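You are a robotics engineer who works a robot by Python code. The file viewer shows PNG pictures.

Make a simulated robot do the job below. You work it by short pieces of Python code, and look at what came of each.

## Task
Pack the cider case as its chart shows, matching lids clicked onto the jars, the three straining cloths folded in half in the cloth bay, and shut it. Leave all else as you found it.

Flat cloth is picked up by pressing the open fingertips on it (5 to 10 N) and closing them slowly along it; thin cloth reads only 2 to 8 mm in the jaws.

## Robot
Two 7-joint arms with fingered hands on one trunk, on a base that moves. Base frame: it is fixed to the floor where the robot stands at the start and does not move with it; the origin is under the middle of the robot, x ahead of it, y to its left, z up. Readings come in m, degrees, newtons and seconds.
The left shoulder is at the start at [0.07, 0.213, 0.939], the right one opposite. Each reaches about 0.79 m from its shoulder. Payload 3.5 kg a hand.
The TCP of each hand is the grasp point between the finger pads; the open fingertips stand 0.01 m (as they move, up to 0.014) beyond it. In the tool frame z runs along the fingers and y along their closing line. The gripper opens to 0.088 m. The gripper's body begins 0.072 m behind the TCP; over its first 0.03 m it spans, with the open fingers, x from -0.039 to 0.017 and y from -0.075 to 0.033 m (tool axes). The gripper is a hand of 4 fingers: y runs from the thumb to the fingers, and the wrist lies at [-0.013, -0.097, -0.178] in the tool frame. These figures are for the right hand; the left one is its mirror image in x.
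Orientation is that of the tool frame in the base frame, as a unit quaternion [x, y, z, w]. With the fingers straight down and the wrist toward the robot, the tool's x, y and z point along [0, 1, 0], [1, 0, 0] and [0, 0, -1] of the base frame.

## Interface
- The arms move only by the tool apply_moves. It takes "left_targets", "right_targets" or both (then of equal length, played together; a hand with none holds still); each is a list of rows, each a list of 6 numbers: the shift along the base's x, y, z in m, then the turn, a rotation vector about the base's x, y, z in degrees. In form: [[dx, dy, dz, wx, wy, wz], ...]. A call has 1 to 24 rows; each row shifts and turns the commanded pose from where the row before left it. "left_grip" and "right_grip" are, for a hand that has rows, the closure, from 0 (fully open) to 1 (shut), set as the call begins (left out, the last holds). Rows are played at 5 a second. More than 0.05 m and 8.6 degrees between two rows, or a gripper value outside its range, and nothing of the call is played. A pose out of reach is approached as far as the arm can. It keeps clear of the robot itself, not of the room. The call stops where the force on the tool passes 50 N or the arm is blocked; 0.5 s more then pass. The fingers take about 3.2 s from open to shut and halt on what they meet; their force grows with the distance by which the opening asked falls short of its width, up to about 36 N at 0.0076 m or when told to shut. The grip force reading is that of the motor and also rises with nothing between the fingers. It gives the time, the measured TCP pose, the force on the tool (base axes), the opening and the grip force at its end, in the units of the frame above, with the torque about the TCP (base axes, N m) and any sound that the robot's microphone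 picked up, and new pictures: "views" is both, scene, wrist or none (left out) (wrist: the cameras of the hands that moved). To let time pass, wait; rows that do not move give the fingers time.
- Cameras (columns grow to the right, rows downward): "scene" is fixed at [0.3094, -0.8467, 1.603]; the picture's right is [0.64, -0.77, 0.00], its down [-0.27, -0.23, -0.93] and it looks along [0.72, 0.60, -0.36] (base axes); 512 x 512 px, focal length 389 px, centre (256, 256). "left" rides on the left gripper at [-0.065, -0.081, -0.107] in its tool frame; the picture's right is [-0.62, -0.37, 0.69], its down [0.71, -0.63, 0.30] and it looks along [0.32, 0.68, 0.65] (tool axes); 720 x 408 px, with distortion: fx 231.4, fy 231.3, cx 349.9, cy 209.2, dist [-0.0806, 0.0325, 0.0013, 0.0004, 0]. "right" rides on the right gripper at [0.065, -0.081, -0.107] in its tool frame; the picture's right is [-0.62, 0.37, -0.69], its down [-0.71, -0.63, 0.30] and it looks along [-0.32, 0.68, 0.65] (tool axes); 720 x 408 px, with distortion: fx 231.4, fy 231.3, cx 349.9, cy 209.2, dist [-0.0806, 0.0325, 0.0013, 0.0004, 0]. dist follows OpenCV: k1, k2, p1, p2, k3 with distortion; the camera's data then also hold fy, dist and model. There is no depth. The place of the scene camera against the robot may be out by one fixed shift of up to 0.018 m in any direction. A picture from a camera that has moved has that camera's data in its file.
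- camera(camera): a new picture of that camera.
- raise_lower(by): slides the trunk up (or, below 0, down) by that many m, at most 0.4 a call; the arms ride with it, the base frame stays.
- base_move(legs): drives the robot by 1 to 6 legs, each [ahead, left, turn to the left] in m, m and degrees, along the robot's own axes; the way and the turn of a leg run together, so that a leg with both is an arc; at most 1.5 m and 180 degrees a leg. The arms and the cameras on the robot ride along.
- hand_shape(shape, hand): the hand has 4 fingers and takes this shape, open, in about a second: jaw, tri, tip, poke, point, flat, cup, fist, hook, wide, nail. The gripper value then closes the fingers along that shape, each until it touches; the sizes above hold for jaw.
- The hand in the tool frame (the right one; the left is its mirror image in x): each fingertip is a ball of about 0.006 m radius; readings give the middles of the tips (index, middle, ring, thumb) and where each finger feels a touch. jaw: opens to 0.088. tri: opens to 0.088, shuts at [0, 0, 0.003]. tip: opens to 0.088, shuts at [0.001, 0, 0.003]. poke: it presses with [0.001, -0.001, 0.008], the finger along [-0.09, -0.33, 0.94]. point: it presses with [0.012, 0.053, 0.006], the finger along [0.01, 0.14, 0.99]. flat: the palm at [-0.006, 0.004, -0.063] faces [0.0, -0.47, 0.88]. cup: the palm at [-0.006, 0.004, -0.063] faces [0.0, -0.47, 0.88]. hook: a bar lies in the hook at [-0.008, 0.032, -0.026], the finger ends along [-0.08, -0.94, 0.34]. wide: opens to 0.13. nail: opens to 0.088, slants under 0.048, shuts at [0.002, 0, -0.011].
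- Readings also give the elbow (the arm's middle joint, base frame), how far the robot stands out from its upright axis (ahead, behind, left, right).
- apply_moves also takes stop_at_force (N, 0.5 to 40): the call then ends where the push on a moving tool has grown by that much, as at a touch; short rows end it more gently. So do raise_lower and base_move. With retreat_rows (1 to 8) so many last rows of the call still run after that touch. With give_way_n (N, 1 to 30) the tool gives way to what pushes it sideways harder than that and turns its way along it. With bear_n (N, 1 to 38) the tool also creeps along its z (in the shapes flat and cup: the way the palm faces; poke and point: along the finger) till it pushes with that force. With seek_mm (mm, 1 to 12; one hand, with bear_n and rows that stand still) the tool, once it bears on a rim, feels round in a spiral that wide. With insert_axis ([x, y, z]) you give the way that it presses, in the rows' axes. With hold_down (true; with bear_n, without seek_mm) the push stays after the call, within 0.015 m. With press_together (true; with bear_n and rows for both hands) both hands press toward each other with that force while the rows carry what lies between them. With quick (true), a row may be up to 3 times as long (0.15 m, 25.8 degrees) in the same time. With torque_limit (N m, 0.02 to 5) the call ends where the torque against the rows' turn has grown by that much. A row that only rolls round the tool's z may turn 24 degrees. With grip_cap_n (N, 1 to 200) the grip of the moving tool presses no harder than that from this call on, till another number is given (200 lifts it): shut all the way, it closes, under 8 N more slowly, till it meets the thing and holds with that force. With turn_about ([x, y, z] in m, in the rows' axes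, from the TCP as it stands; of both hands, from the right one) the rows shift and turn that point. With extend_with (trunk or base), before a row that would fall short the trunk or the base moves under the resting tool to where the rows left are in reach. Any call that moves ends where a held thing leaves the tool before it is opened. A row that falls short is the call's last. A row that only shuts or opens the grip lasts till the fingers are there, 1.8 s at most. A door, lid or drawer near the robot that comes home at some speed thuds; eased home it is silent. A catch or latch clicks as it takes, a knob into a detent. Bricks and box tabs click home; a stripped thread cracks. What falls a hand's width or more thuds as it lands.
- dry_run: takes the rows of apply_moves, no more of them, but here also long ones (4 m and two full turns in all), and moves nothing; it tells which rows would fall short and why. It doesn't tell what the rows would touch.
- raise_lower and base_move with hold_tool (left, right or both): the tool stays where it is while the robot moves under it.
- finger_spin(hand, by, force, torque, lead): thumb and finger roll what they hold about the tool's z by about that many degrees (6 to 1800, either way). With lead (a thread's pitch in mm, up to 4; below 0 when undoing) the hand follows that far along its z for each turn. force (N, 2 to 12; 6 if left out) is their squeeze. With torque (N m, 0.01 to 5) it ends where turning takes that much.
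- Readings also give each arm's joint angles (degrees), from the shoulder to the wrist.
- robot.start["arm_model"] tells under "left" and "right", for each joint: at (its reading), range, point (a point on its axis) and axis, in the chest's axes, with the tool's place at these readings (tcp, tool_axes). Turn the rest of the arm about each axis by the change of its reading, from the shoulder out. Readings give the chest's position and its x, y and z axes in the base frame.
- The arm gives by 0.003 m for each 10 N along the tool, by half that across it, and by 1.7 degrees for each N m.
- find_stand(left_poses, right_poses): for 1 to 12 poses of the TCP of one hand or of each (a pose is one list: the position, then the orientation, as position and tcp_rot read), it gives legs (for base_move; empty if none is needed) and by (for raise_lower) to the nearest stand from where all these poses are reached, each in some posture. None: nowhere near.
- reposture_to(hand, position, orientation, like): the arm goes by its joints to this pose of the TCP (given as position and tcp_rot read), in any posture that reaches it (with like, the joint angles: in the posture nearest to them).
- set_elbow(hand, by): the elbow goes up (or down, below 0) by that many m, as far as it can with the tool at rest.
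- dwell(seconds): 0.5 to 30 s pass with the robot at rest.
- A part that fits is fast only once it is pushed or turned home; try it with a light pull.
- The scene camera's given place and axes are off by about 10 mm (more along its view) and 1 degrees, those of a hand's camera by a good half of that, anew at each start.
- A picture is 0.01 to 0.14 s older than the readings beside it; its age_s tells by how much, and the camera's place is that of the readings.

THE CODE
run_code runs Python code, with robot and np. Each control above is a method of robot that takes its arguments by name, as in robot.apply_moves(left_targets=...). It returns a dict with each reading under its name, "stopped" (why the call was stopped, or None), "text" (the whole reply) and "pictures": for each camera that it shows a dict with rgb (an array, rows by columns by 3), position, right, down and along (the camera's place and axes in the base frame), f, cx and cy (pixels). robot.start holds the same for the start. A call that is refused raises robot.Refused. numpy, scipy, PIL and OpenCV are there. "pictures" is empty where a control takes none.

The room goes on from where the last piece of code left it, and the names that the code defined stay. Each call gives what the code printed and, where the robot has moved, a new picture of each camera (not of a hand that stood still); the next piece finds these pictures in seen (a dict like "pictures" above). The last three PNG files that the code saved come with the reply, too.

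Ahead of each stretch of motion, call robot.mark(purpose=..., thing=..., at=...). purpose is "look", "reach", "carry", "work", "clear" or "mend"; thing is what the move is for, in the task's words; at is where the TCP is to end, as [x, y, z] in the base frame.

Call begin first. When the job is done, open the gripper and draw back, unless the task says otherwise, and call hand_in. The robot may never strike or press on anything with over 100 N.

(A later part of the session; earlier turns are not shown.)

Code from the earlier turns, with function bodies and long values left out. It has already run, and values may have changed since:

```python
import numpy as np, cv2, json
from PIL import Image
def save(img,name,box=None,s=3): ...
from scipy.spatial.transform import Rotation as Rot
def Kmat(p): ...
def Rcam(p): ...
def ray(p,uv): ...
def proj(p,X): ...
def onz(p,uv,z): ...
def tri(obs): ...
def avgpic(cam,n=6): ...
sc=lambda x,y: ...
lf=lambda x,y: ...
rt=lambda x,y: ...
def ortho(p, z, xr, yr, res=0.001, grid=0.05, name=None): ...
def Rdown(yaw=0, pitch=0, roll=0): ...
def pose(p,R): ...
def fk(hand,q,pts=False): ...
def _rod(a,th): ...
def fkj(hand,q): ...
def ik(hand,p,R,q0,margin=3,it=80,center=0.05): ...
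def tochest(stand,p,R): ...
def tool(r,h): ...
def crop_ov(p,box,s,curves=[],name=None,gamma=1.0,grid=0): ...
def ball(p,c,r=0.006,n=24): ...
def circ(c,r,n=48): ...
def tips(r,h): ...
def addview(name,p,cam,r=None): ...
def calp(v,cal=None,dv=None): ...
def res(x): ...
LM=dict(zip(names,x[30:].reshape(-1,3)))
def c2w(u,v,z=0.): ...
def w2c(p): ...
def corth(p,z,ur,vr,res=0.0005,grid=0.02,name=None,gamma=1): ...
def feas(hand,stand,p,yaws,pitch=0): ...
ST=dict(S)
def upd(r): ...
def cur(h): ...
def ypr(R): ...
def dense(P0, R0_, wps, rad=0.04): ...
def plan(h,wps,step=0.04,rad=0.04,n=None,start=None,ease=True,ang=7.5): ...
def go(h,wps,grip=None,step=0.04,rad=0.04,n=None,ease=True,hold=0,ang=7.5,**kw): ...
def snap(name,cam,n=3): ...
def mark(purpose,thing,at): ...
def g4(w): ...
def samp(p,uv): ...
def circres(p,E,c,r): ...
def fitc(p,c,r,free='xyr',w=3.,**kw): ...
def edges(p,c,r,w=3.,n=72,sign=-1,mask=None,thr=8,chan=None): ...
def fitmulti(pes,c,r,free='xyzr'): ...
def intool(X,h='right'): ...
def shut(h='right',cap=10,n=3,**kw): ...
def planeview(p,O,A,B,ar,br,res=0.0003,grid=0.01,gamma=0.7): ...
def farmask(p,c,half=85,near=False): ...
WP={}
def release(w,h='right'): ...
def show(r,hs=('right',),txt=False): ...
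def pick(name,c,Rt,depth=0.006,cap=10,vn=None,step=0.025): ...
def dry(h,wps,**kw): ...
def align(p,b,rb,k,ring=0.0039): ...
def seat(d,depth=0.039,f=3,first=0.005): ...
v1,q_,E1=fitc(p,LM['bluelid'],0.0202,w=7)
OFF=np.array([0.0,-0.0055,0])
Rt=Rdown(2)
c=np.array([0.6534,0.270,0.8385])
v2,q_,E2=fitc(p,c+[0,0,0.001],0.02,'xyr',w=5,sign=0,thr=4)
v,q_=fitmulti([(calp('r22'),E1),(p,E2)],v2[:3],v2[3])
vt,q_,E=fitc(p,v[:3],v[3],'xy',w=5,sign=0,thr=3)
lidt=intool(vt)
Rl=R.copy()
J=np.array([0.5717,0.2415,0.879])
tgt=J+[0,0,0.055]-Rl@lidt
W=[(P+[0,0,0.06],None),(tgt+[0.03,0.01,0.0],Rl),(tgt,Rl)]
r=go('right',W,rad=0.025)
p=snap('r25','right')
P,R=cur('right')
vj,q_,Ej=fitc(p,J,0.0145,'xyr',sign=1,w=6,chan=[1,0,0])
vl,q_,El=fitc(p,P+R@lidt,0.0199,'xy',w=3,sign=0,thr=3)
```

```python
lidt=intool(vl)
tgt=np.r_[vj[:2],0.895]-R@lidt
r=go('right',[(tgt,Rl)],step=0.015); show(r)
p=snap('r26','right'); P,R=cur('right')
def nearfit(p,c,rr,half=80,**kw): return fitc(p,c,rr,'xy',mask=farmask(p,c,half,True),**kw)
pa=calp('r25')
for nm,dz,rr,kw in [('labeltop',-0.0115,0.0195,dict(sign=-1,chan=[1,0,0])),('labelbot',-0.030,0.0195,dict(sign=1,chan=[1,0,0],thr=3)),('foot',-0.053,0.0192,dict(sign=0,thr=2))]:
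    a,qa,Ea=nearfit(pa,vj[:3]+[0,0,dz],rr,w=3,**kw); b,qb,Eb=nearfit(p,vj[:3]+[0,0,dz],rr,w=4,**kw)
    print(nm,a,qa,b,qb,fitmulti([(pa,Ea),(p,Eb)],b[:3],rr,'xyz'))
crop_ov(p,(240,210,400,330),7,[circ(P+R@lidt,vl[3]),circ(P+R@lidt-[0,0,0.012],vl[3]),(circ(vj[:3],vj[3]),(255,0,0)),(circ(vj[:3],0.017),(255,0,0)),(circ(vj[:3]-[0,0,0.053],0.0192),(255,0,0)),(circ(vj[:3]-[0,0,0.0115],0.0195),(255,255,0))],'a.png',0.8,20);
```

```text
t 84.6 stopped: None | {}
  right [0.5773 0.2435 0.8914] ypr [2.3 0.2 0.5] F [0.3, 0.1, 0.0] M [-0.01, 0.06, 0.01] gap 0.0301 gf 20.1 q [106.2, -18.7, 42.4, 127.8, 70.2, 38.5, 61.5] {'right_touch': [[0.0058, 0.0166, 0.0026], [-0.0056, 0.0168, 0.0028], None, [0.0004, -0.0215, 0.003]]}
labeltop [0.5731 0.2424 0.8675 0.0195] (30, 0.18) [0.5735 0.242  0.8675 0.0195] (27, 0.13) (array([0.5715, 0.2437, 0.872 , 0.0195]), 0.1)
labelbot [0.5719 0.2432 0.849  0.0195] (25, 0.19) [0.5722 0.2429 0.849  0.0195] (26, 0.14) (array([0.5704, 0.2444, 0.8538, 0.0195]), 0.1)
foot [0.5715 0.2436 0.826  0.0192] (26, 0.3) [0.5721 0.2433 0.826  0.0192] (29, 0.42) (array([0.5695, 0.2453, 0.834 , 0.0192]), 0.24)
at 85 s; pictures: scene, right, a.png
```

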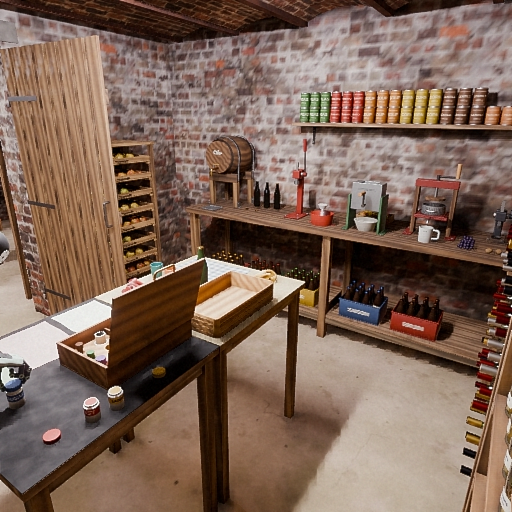

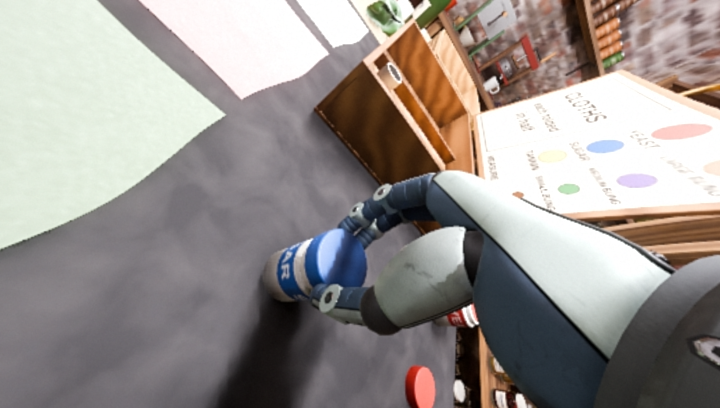

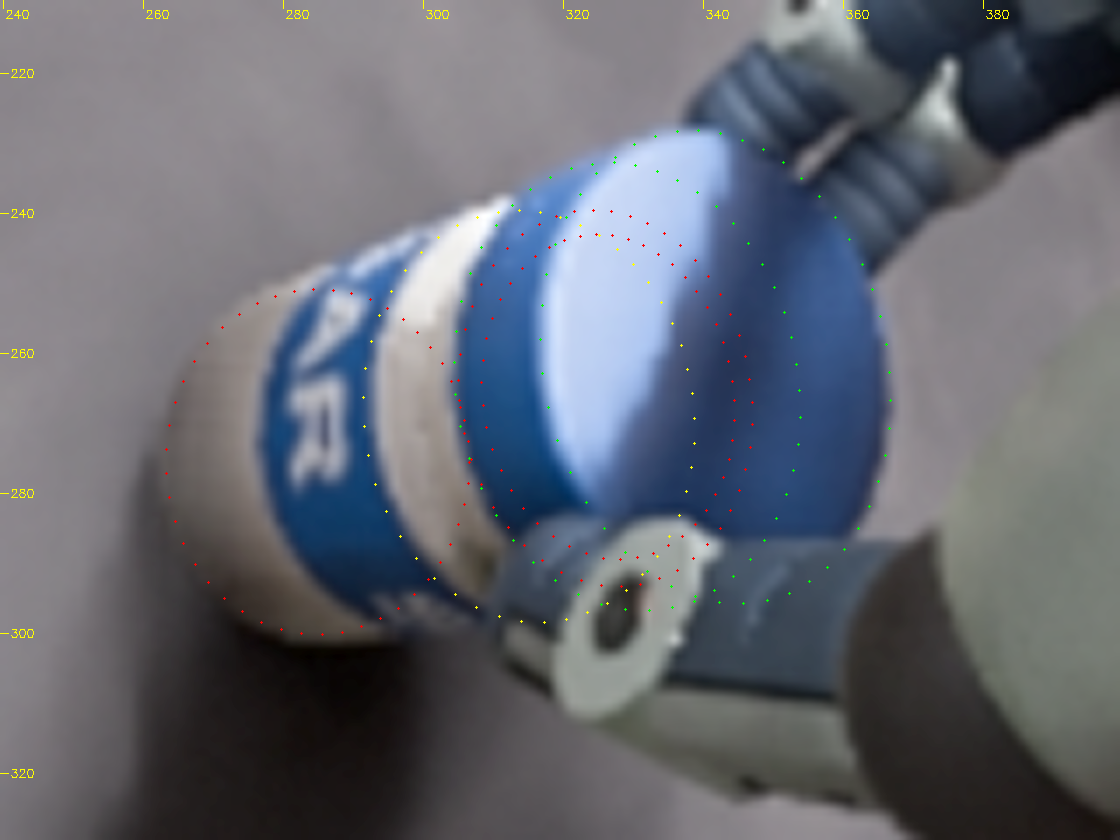

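```python
P,R=cur('right')
mark('work','blue lid onto sugar jar',P-[0,0,0.013])
r=go('right',[(P+[-0.0007,-0.0004,-0.002],Rl),(P+[-0.0007,-0.0004,-0.018],Rl)],step=0.002,rad=0.001,ease=False,stop_at_force=4); show(r,txt=False)
p=snap('r27','right'); P,R=cur('right')
crop_ov(p,(240,210,400,330),7,[circ(P+R@lidt,vl[3]),circ(P+R@lidt-[0,0,0.012],vl[3]),(circ(vj[:3]-[0,0,0.053],0.0192),(255,0,0))],'a.png',0.7,20);
```

```text
t 86.5 stopped: stopped in row 7 (right hand): the force on the tool changed by as much as was asked; the commanded pose now lies on the row's line, as far along as the tool got | {}
  right [0.5767 0.2429 0.8842] ypr [2.3 0.2 0.5] F [0.2, 0.6, 1.0] M [-0.03, 0.04, -0.01] gap 0.03 gf 19.7 q [104.9, -19.2, 41.2, 126.8, 69.9, 39.4, 61.5] {'right_touch': [[0.0067, 0.0168, 0.0029], [-0.0057, 0.017, 0.0035], None, [0.0001, -0.0219, 0.0029]]}
at 86 s; pictures: scene, right, a.png
```

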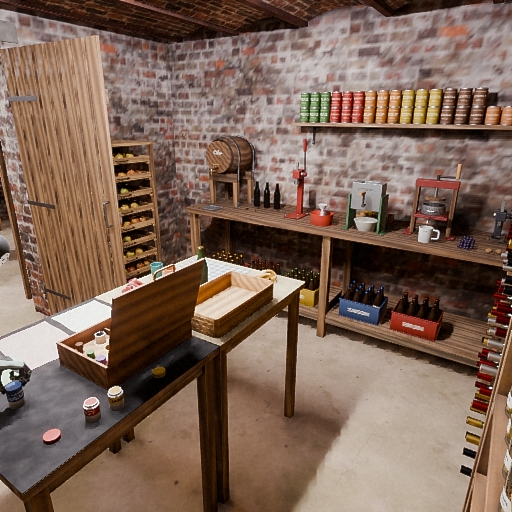

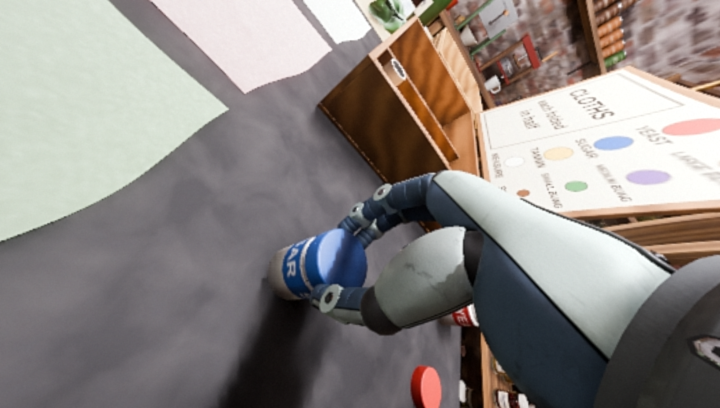

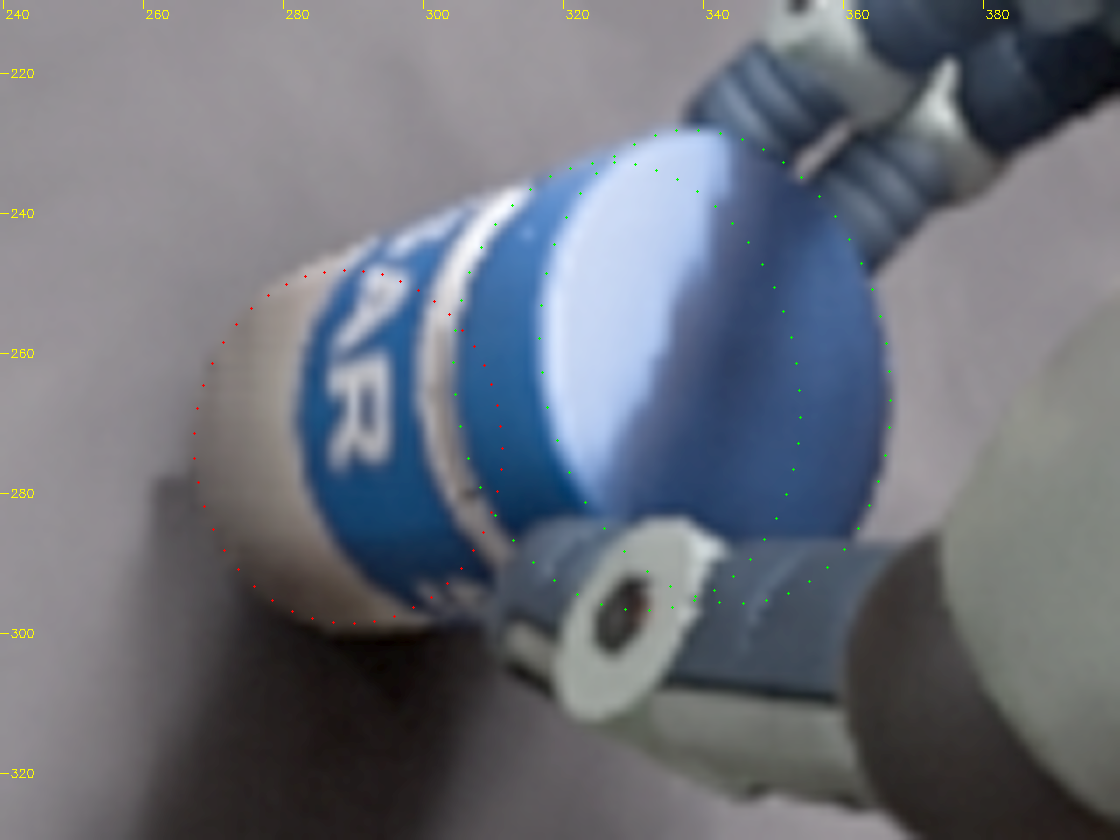

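```python
r=upd(robot.apply_moves(right_targets=[[0.]*6]*8,right_grip=1.0,grip_cap_n=30,bear_n=20)); show(r,txt=True)
p=snap('r28','right'); P,R=cur('right')
crop_ov(p,(240,210,400,330),7,[circ(P+R@lidt,vl[3]),circ(P+R@lidt-[0,0,0.012],vl[3]),(circ(vj[:3]-[0,0,0.053],0.0192),(255,0,0))],'a.png',0.7,20);
```

```text
time: 88.2
left_position: [0.6533, 0.5959, 1.2053]
left_tcp_rot: [0.669, 0.743, 0.0, 0.005]
left_ft_force: [0.3, -0.2, 0.2]
left_mean force: [0.29, -0.25, 0.23]
left_moment: [0.04, 0.04, 0.0]
left_finger_gap: 0.0876
left_finger_force: 0.0
left_shape: jaw
left_fingertips: [[-0.0046, 0.0487, 0.0021], [0.0091, 0.0494, 0.0028], [0.0234, 0.0502, 0.0005], [-0.0001, -0.0499, 0.0012]]
left_joint angles: [161.1, 57.4, 43.9, 118.6, 67.0, -7.5, -34.3]
left_elbow: [0.323, 0.714, 1.41]
right_position: [0.5772, 0.2424, 0.8808]
right_tcp_rot: [0.693, 0.721, 0.005, 0.0]
right_ft_force: [-0.5, -0.3, 19.1]
right_mean force: [-0.16, -0.64, 16.05]
right_moment: [-0.03, 0.16, -0.05]
right_finger_gap: 0.0273
right_finger_force: 30.4
right_shape: tri
right_fingertips: [[0.0086, 0.0191, 0.0032], [-0.0052, 0.0201, 0.0027], [-0.0208, -0.0044, -0.0553], [-0.0007, -0.0258, 0.0015]]
right_touch: [[0.0083, 0.0166, 0.0032], [-0.0055, 0.0166, 0.0031], -, [-0.0007, -0.0229, 0.0028]]
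right_joint angles: [104.2, -19.1, 40.5, 126.0, 69.4, 40.0, 60.7]
right_elbow: [0.572, 0.188, 1.2961]
right joints allow a turn about the tool's z of: [190.0, -10.0]
trunk travel left (down, up): [-0.814, 0.026]
robot x, y, heading: [0.225, 0.2526, 5.9]
stands out: [0.53, 0.26, 0.53, 0.28]
chest position: [0.2245, 0.253, 1.2504]
chest axes: [[0.9946, 0.1036, -0.0008], [-0.1036, 0.9946, -0.0018], [0.0006, 0.0019, 1.0]]
heard: snap
at 88 s; pictures: scene, right, a.png
```

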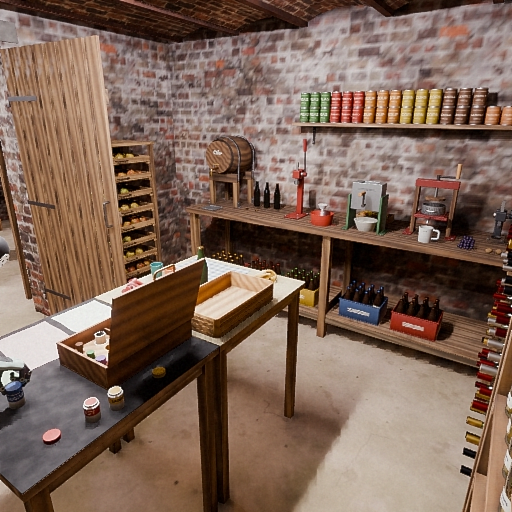

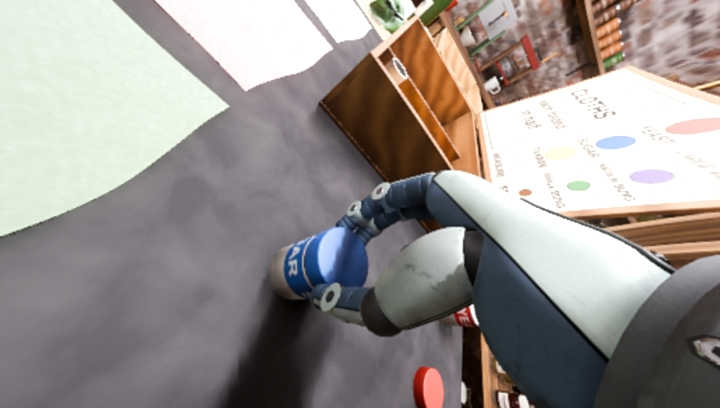

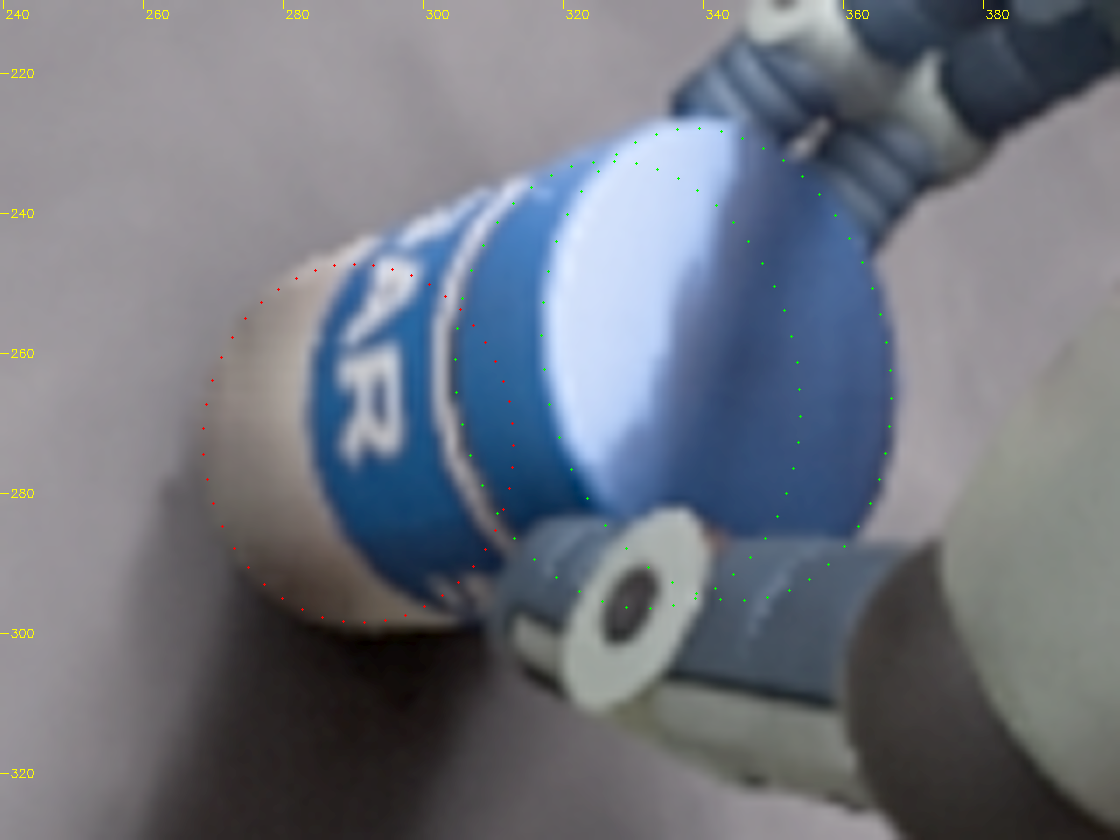

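```python
def cmdoff(h='right'):
    # offset of the commanded pose from the measured one (1 mm steps)
    t=robot.dry_run(**{h+'_targets':[[0,0,0.02,0,0,0]]})['text']
    a=np.array(json.loads(t.split('(base frame): ')[1].split('\n')[0])); return (a-[0,0,0.02]-tips(ST,h)).mean(0)
co=cmdoff(); print(co)
P,R=cur('right')
inh=intool(np.r_[(P+R@lidt)[:2],0.826])
Rt=Rot.from_euler('z',3,degrees=True).as_matrix()@Rl
tgt=WP['blue'][:3]+[0,0,0.011]-Rt@inh
mark('carry','sugar jar',tgt-[0,0,0.035])
W=[(P+[0.0,0,0.03],None),(P+[0.08,0.0,0.105]-co,None),(np.r_[tgt[:2],0.99]-co,Rt),(tgt-co,None)]
assert dry('right',W,rad=0.03)
r=go('right',W,rad=0.03,grip_cap_n=20); show(r)
p=snap('r29','right'); P,R=cur('right')
WP['blue'][3]=0.0205
vb,vw,im2=align(p,P+R@inh,0.0194,'blue')
Image.fromarray(im2).save('b.png')
```

```text
[-0.0005  0.0011 -0.0075]
t 91.1 stopped: None | {}
  right [0.8892 0.2049 0.9255] ypr [ 5.4 -0.5  0.5] F [0.3, 0.1, -0.4] M [-0.01, 0.06, 0.01] gap 0.0281 gf 20.3 q [102.9, 6.5, 35.5, 67.5, 29.5, 4.4, -18.4] {'right_touch': [[0.0063, 0.016, 0.0026], [-0.0067, 0.0169, 0.0026], None, [-0.0007, -0.0235, 0.0032]]}
foot [0.8833 0.2042 0.8708 0.0194] (34, 0.18) [-0.0006 -0.0055  0.0548] well [0.8873 0.2042 0.86   0.0205] (24, 0.19) d [0.004 0.   ] pred d [ 0.0032 -0.    ]
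at 91 s; pictures: scene, right, b.png
```

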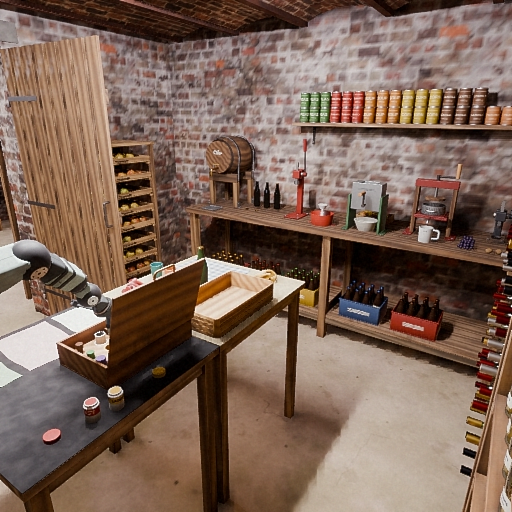

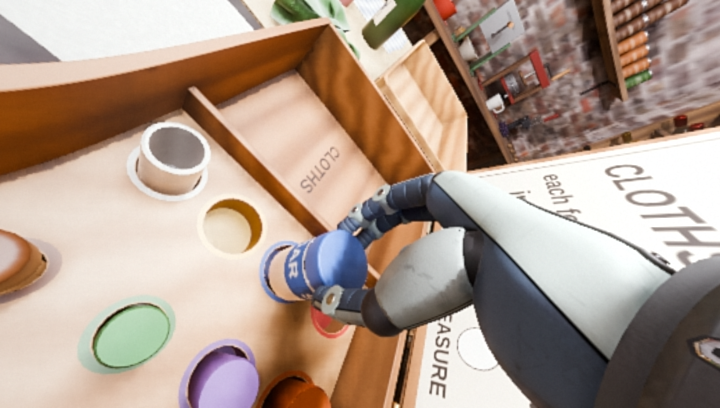

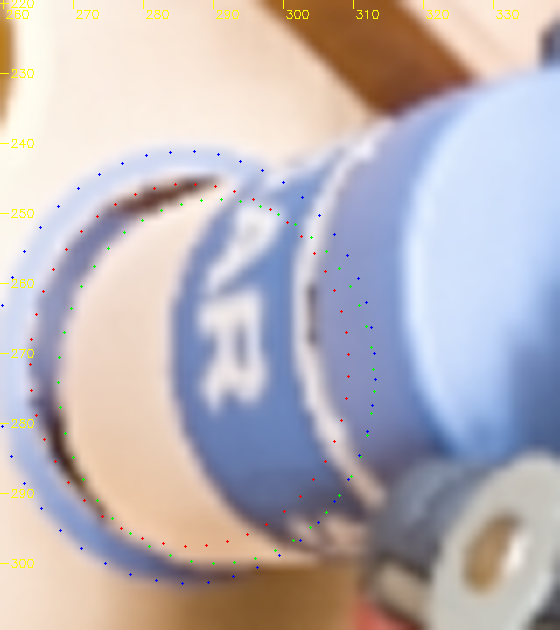

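```python
v,q_,E=fitc(p,WP['yel'][:3],WP['yel'][3],'xyr',sign=1,thr=3,w=4); print(v-WP['yel'],q_, vw-WP['blue'])
r=seat([0.0033,0.0002],depth=0.04,first=0.006)
P,R=cur('right'); print(P+R@inh)
p=snap('r30','right'); crop_ov(p,(240,190,400,340),6,[],'a.png',0.8,20);
```

```text
[ 0.0024 -0.0003  0.      0.0002] (72, 0.17) [ 0.0024 -0.0003  0.      0.    ]
t 93.5 stopped: stopped in row 9 (right hand): the force on the tool changed by as much as was asked; the commanded pose now lies on the row's line, as far along as the tool got | {}
  right [0.8923 0.2051 0.8923] ypr [ 5.4 -0.3  0.5] F [0.5, 0.3, 0.6] M [-0.01, 0.01, 0.0] gap 0.0287 gf 19.9 q [97.7, 4.9, 34.1, 62.3, 27.0, 4.8, -18.9] {'right_touch': [[0.0062, 0.0158, 0.0028], [-0.008, 0.0167, 0.0032], None, [-0.0026, -0.0243, 0.0019]]}
[0.8874 0.2044 0.8376]
at 94 s; pictures: scene, right, a.png
```

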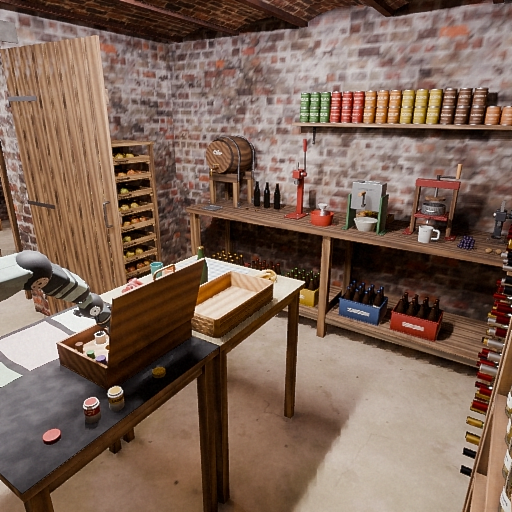

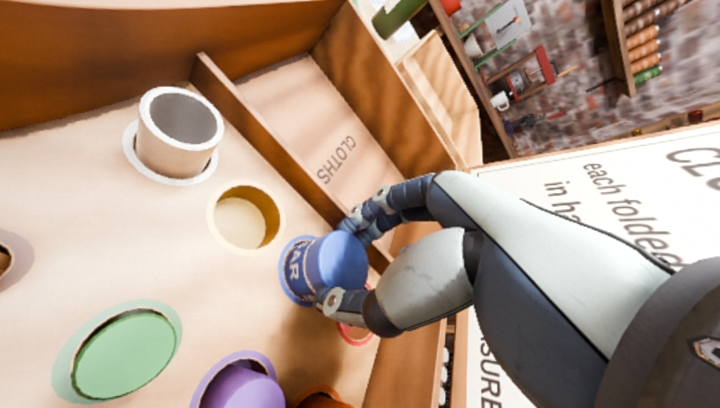

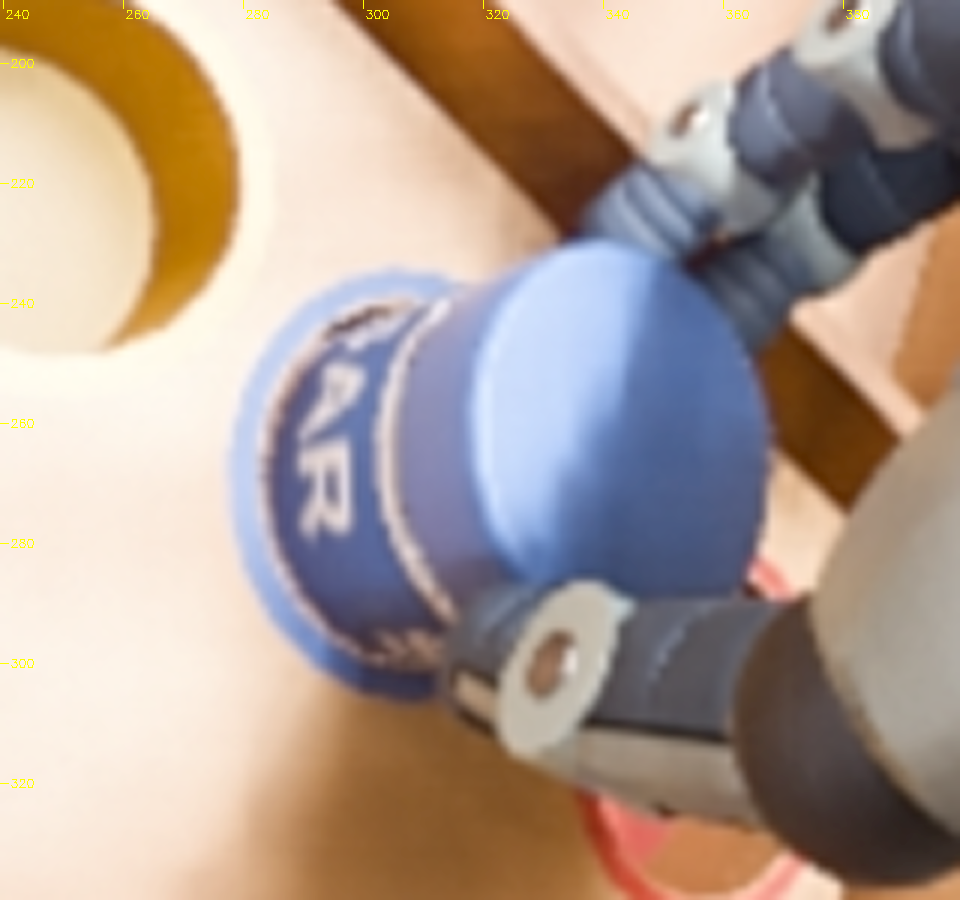

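```python
P,R=cur('right')
mark('clear','sugar jar',P+[0,0,0.06])
r=release(0.046); show(r)
LM['redlid']=np.array([0.578,0.0425,0.838])
tgt=LM['redlid']+[0.006,0.003,0.045]
for yaw in [10,25,40,50,60]:
    Rt=Rdown(yaw); W=[(P+[0,0,0.07],None),(np.array([0.70,0.15,0.965]),Rdown(min(yaw,25))),(tgt+[0.02,0.012,0.025],Rt),(tgt,Rt)]
    ok=dry('right',W) and dry('right',W+[(tgt-[0,0,0.05],Rt)]); print(yaw,ok)
    if ok: break
```

```text
t 95.2 stopped: None | {}
  right [0.8926 0.2043 0.8927] ypr [ 5.4 -0.3  0.5] F [0.0, 0.2, 0.1] M [-0.02, 0.02, -0.01] gap 0.0461 gf 0.0 q [97.7, 4.9, 34.1, 62.2, 27.0, 4.6, -19.0] {'right_mean force': [0.03, 0.14, 0.06]}
10 True
at 95 s; pictures: scene, right
```

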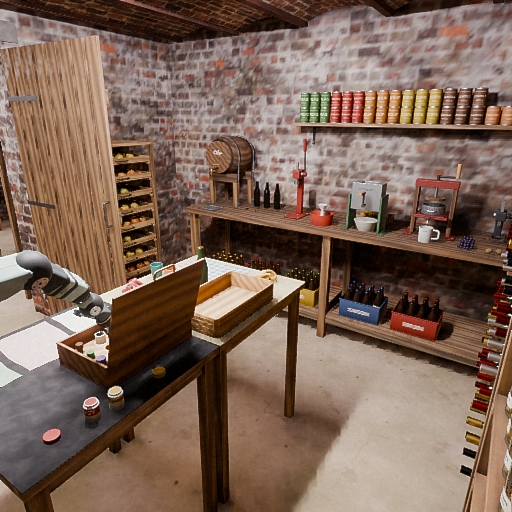

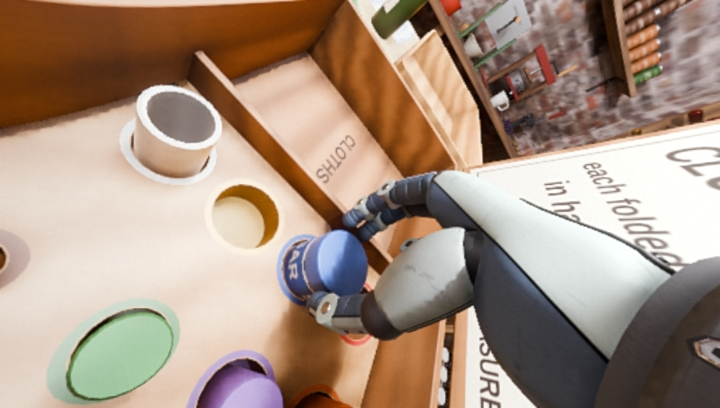

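```python
mark('reach','red lid',tgt)
r=go('right',W,grip=g4(0.058)); show(r)
p=snap('r31','right')
v1,q_,E1=fitc(p,LM['redlid'],0.0202,w=7,chan=[0,.5,.5]); print(v1,q_)
crop_ov(p,(200,160,440,380),5,[circ(v1[:3],v1[3]),circ(np.r_[v1[:2],v1[2]-0.012],v1[3])],'a.png',0.8,20);
```

```text
t 98.4 stopped: None | {}
  right [0.5839 0.045  0.8832] ypr [9.7 0.4 0.3] F [0.1, -0.1, 0.2] M [0.01, 0.02, 0.01] gap 0.0547 gf 0.0 q [108.2, 61.8, 13.2, 139.7, -8.9, 56.1, -73.0] {}
[0.5781 0.0428 0.838  0.0197] (60, 0.1)
at 98 s; pictures: scene, right, a.png
```

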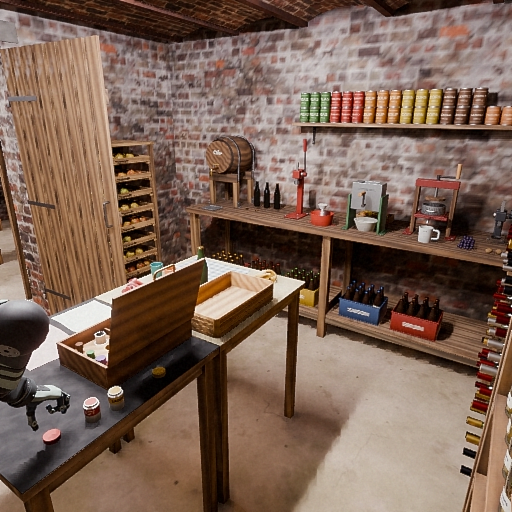

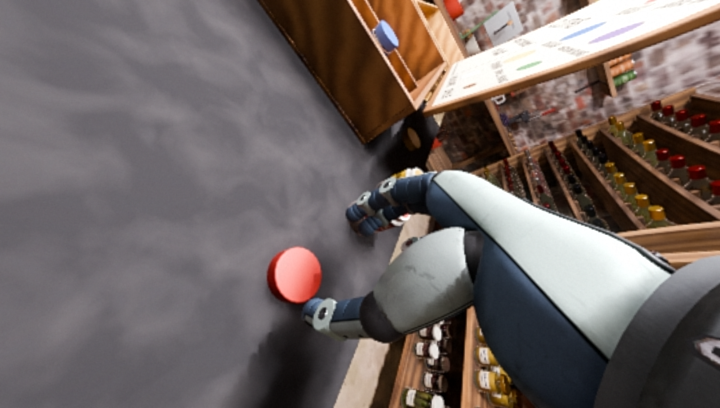

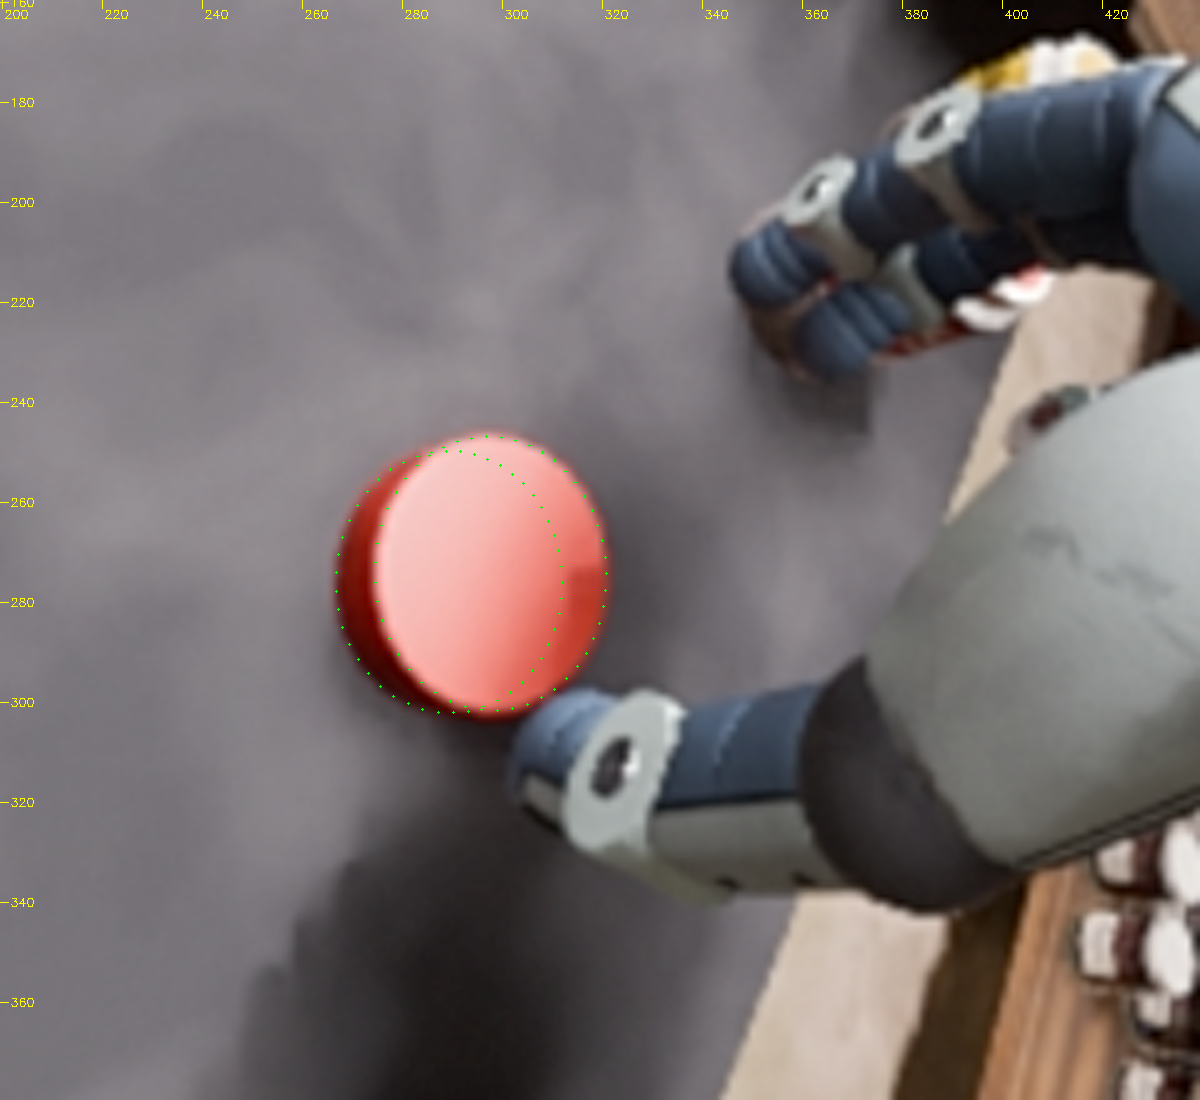

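```python
OFF=np.array([0.0,-0.0045,0]); Rt=Rdown(10)
tgt=np.r_[v1[:2],0.834]-Rt@OFF
mark('reach','red lid',tgt)
r=go('right',[(tgt+[0,0,0.009],Rt)],step=0.02)
r=go('right',[(tgt,Rt)],step=0.003,ease=False,stop_at_force=1.5); show(r)
p=snap('r32','right')
v2,q_,E2=fitc(p,v1[:3],0.0199,'xyr',w=5,sign=0,thr=4); print(v2,q_)
v,q_=fitmulti([(calp('r31'),E1),(p,E2)],v2[:3],v2[3]); print(v,q_,intool(v))
it=intool(v)
if -0.0065<it[2]<-0.002 and abs(it[0])<0.003:
    r=shut(cap=20,n=1); show(r); print(ST['right_fingertips'])
    p=snap('r33','right')
vt,q_,E=fitc(p,v[:3],v[3],'xy',w=5,sign=0,thr=3); print(vt,q_,intool(vt))
crop_ov(p,(260,180,420,340),6,[circ(vt[:3],vt[3]),circ(np.r_[vt[:2],vt[2]-0.012],vt[3])]+[(ball(p,c),(255,0,0)) for c in tips(ST,'right')],'a.png',0.7,20);
```

```text
t 101.2 stopped: None | {}
  right [0.5823 0.0439 0.8347] ypr [10.2 -0.2  0. ] F [0.3, 0.0, 0.0] M [0.01, 0.04, 0.01] gap 0.0547 gf 0.1 q [92.5, 57.0, 16.7, 131.4, -24.7, 55.0, -82.3] {}
[0.5781 0.0423 0.838  0.0196] (70, 0.14)
[0.5779 0.0427 0.8384 0.0196] 0.23 [-0.0004 -0.0046 -0.0037]
t 102.9 stopped: None | {}
  right [0.5822 0.0439 0.8347] ypr [10.2 -0.2  0. ] F [0.3, -0.1, 0.2] M [0.02, 0.03, 0.0] gap 0.0314 gf 19.8 q [92.5, 57.0, 16.7, 131.4, -24.7, 55.0, -82.3] {'right_mean force': [0.29, -0.06, 0.27], 'right_touch': [[0.006, 0.0178, 0.0033], [-0.0064, 0.0197, 0.0028], None, [0.0001, -0.0193, 0.0025]]}
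[[0.0078, 0.0208, 0.0023], [-0.0069, 0.0232, 0.0031], [-0.0207, -0.0061, -0.0507], [-0.0003, -0.0224, 0.0013]]
[0.5793 0.0422 0.8384 0.0196] (63, 0.19) [-0.0012 -0.0032 -0.0037]
at 103 s; pictures: scene, right, a.png
```

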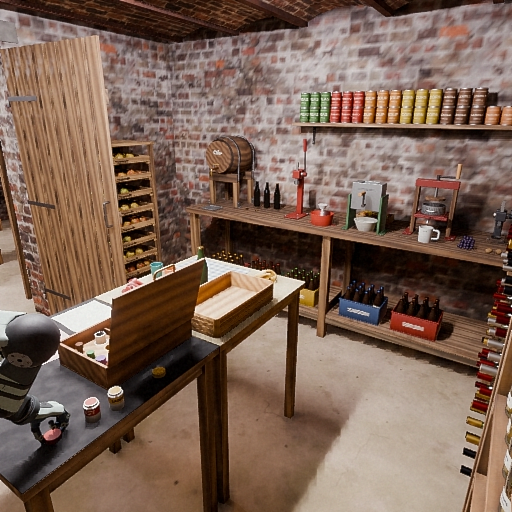

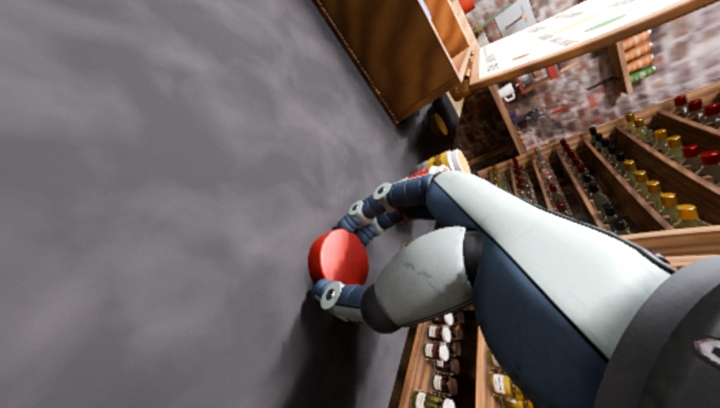

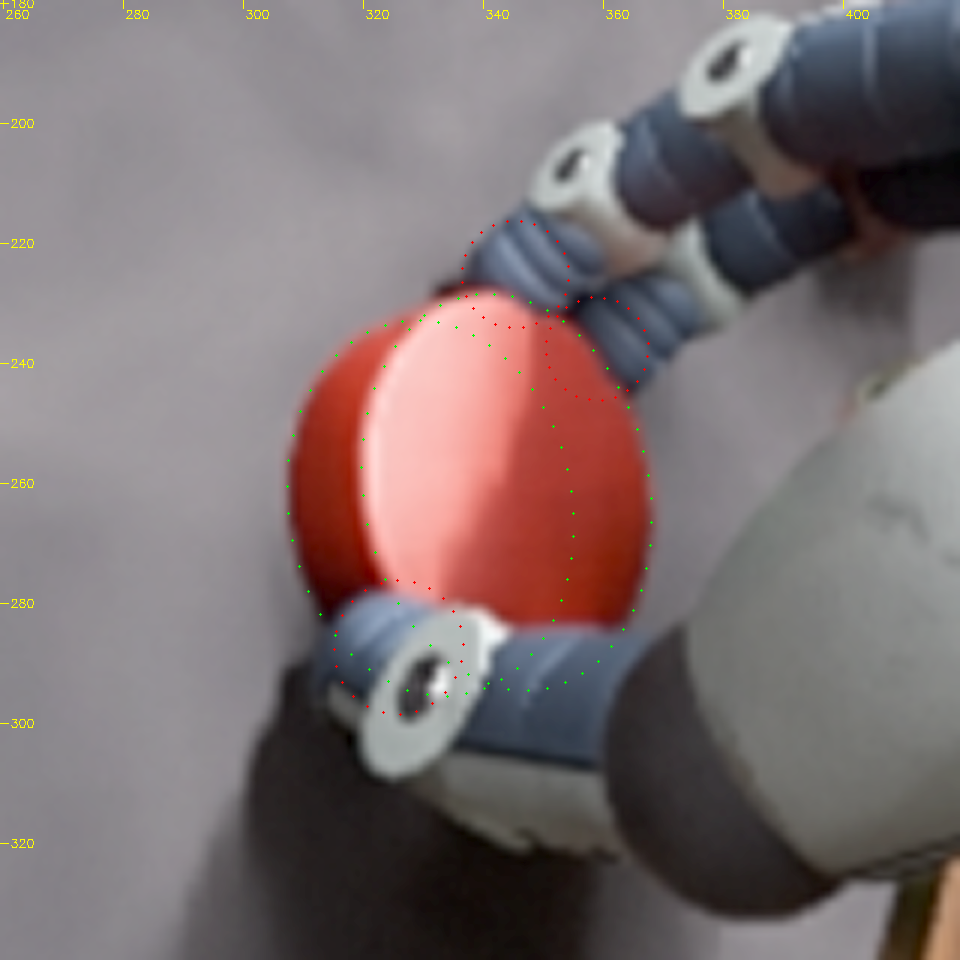

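```python
P,R=cur('right'); lidt=intool(vt); Rl=Rot.from_euler('z',30,degrees=True).as_matrix()@R
J=np.array([0.682,0.029,0.880])
tgt=J+[0,0,0.055]-Rl@lidt
mark('carry','red lid',tgt-[0,0,0.055])
W=[(P+[0.003,0,0.045],None),(tgt+[-0.05,0.005,-0.003],Rot.from_euler('z',15,degrees=True).as_matrix()@R),(tgt,Rl)]
assert dry('right',W,rad=0.025)
r=go('right',W,rad=0.025); show(r)
p=snap('r34','right'); P,R=cur('right')
vj,q_,Ej=fitc(p,J,0.0145,'xyr',sign=1,w=6,chan=[0,.5,.5]); print('jar',vj,q_)
vl,q_,El=fitc(p,P+R@lidt,0.0196,'xy',w=3,sign=0,thr=3); print('lid',vl,q_,intool(vl))
crop_ov(p,(240,210,400,330),7,[circ(vl[:3],vl[3]),circ(vl[:3]-[0,0,0.012],vl[3]),(circ(vj[:3],vj[3]),(0,0,255)),(circ(vj[:3],0.017),(0,0,255)),(circ(vj[:3]-[0,0,0.053],0.0192),(0,0,255))],'a.png',0.8,20);
```

```text
t 104.8 stopped: None | {}
  right [0.6832 0.0314 0.9314] ypr [39.9  0.  -0.1] F [-0.1, -0.1, -0.1] M [0.02, -0.01, -0.01] gap 0.0307 gf 20.2 q [130.1, 57.7, 11.0, 121.0, 6.4, 10.1, -80.4] {'right_touch': [[0.006, 0.019, 0.0028], [-0.0071, 0.0205, 0.0026], None, [0.0001, -0.0202, 0.002]]}
jar [0.6832 0.0283 0.88   0.0147] (54, 0.08)
lid [0.6819 0.0283 0.9351 0.0196] (54, 0.3) [-0.0015 -0.003  -0.0037]
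at 105 s; pictures: scene, right, a.png
```

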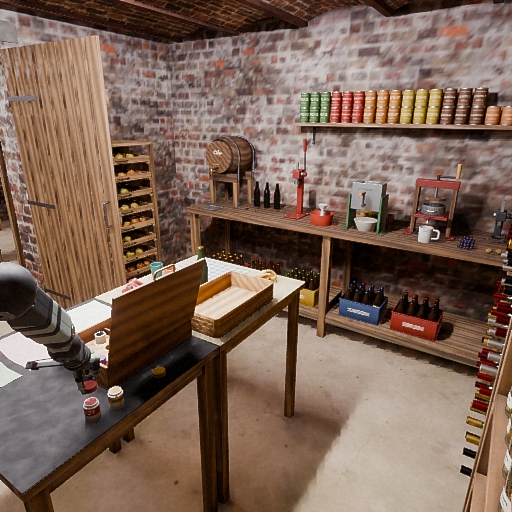

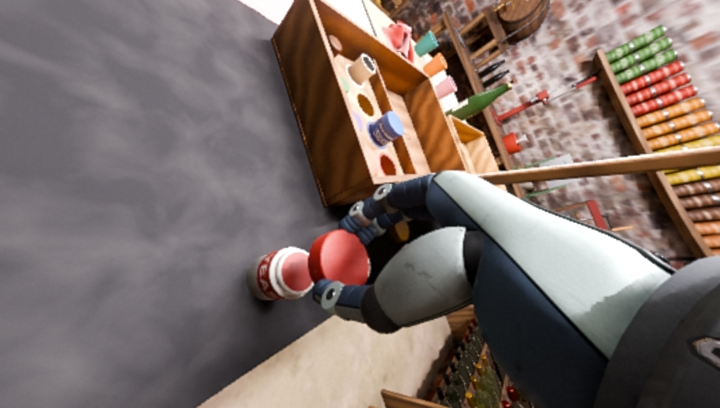

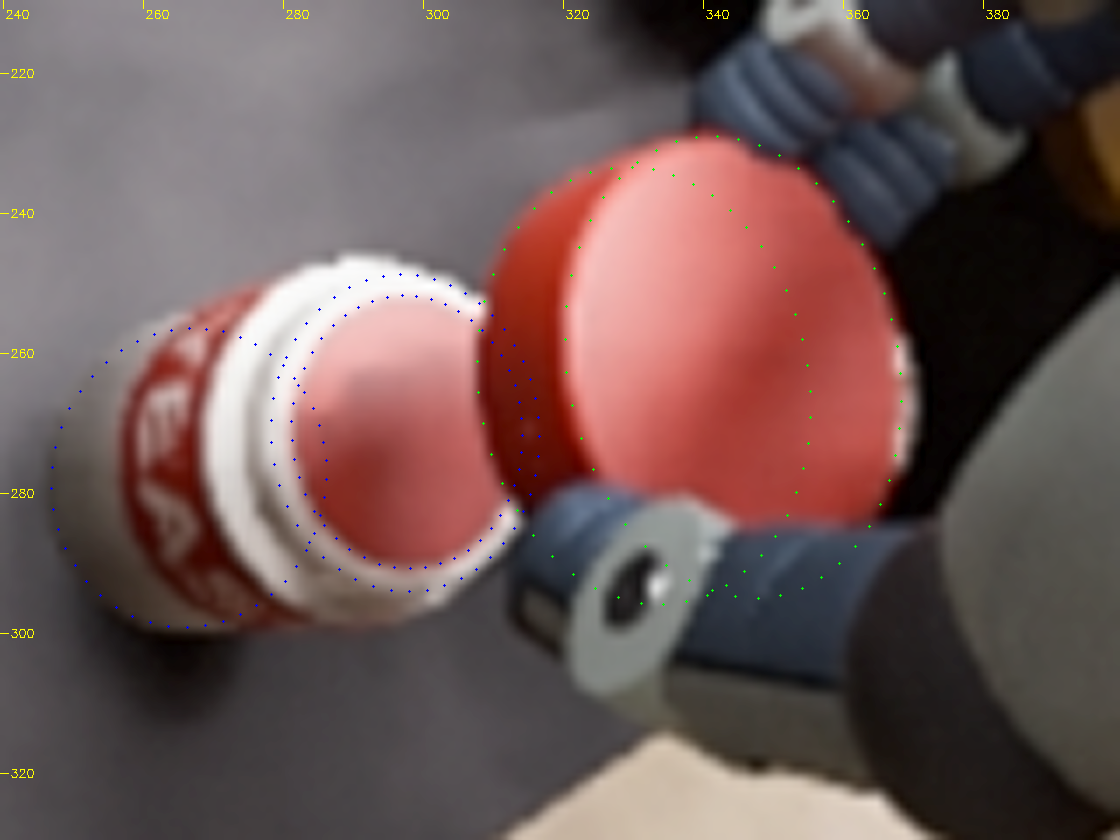

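```python
lidt=intool(vl)
tgt=np.r_[vj[:2],0.896]-R@lidt
r=go('right',[(tgt,Rl)],step=0.015)
p=snap('r35','right'); P,R=cur('right')
a,qa,Ea=nearfit(calp('r34'),vj[:3]+[0,0,-0.0115],0.0195,w=3,sign=-1,chan=[0,.5,.5]); b,qb,Eb=nearfit(p,vj[:3]+[0,0,-0.0115],0.0195,w=4,sign=-1,chan=[0,.5,.5])
print(a,qa,b,qb,P+R@lidt)
d=vj[:2]+(b[:2]-a[:2])-(P+R@lidt)[:2]; print(d); assert np.linalg.norm(d)<0.003
d=np.r_[d,0]
mark('work','red lid onto yeast jar',P-[0,0,0.013])
r=go('right',[(P+d+[0,0,-0.002],Rl),(P+d+[0,0,-0.018],Rl)],step=0.002,rad=0.001,ease=False,stop_at_force=4); show(r)
p=snap('r36','right'); P,R=cur('right'); print('lid bottom',(P+R@lidt)[2]-0.012)
crop_ov(p,(240,210,400,330),7,[circ(P+R@lidt,vl[3]),circ(P+R@lidt-[0,0,0.012],vl[3]),(circ(vj[:3]-[0,0,0.053],0.0192),(0,0,255))],'a.png',0.7,20);
```

```text
[0.6839 0.0286 0.8685 0.0195] (31, 0.17) [0.6843 0.0282 0.8685 0.0195] (28, 0.2) [0.6835 0.0294 0.8951]
[ 0.0001 -0.0015]
t 107.3 stopped: stopped in row 4 (right hand): the force on the tool changed by as much as was asked; the commanded pose now lies on the row's line, as far along as the tool got | {}
  right [0.6852 0.0312 0.8909] ypr [39.9 -0.2  0.1] F [0.0, 0.6, 0.9] M [-0.03, 0.02, -0.01] gap 0.0305 gf 20.1 q [119.0, 55.4, 13.5, 116.1, -0.2, 11.8, -82.7] {'right_touch': [[0.006, 0.0186, 0.0024], [-0.0066, 0.0193, 0.003], None, [-0.0001, -0.0198, 0.0028]]}
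lid bottom 0.882578087117185
at 107 s; pictures: scene, right, a.png
```

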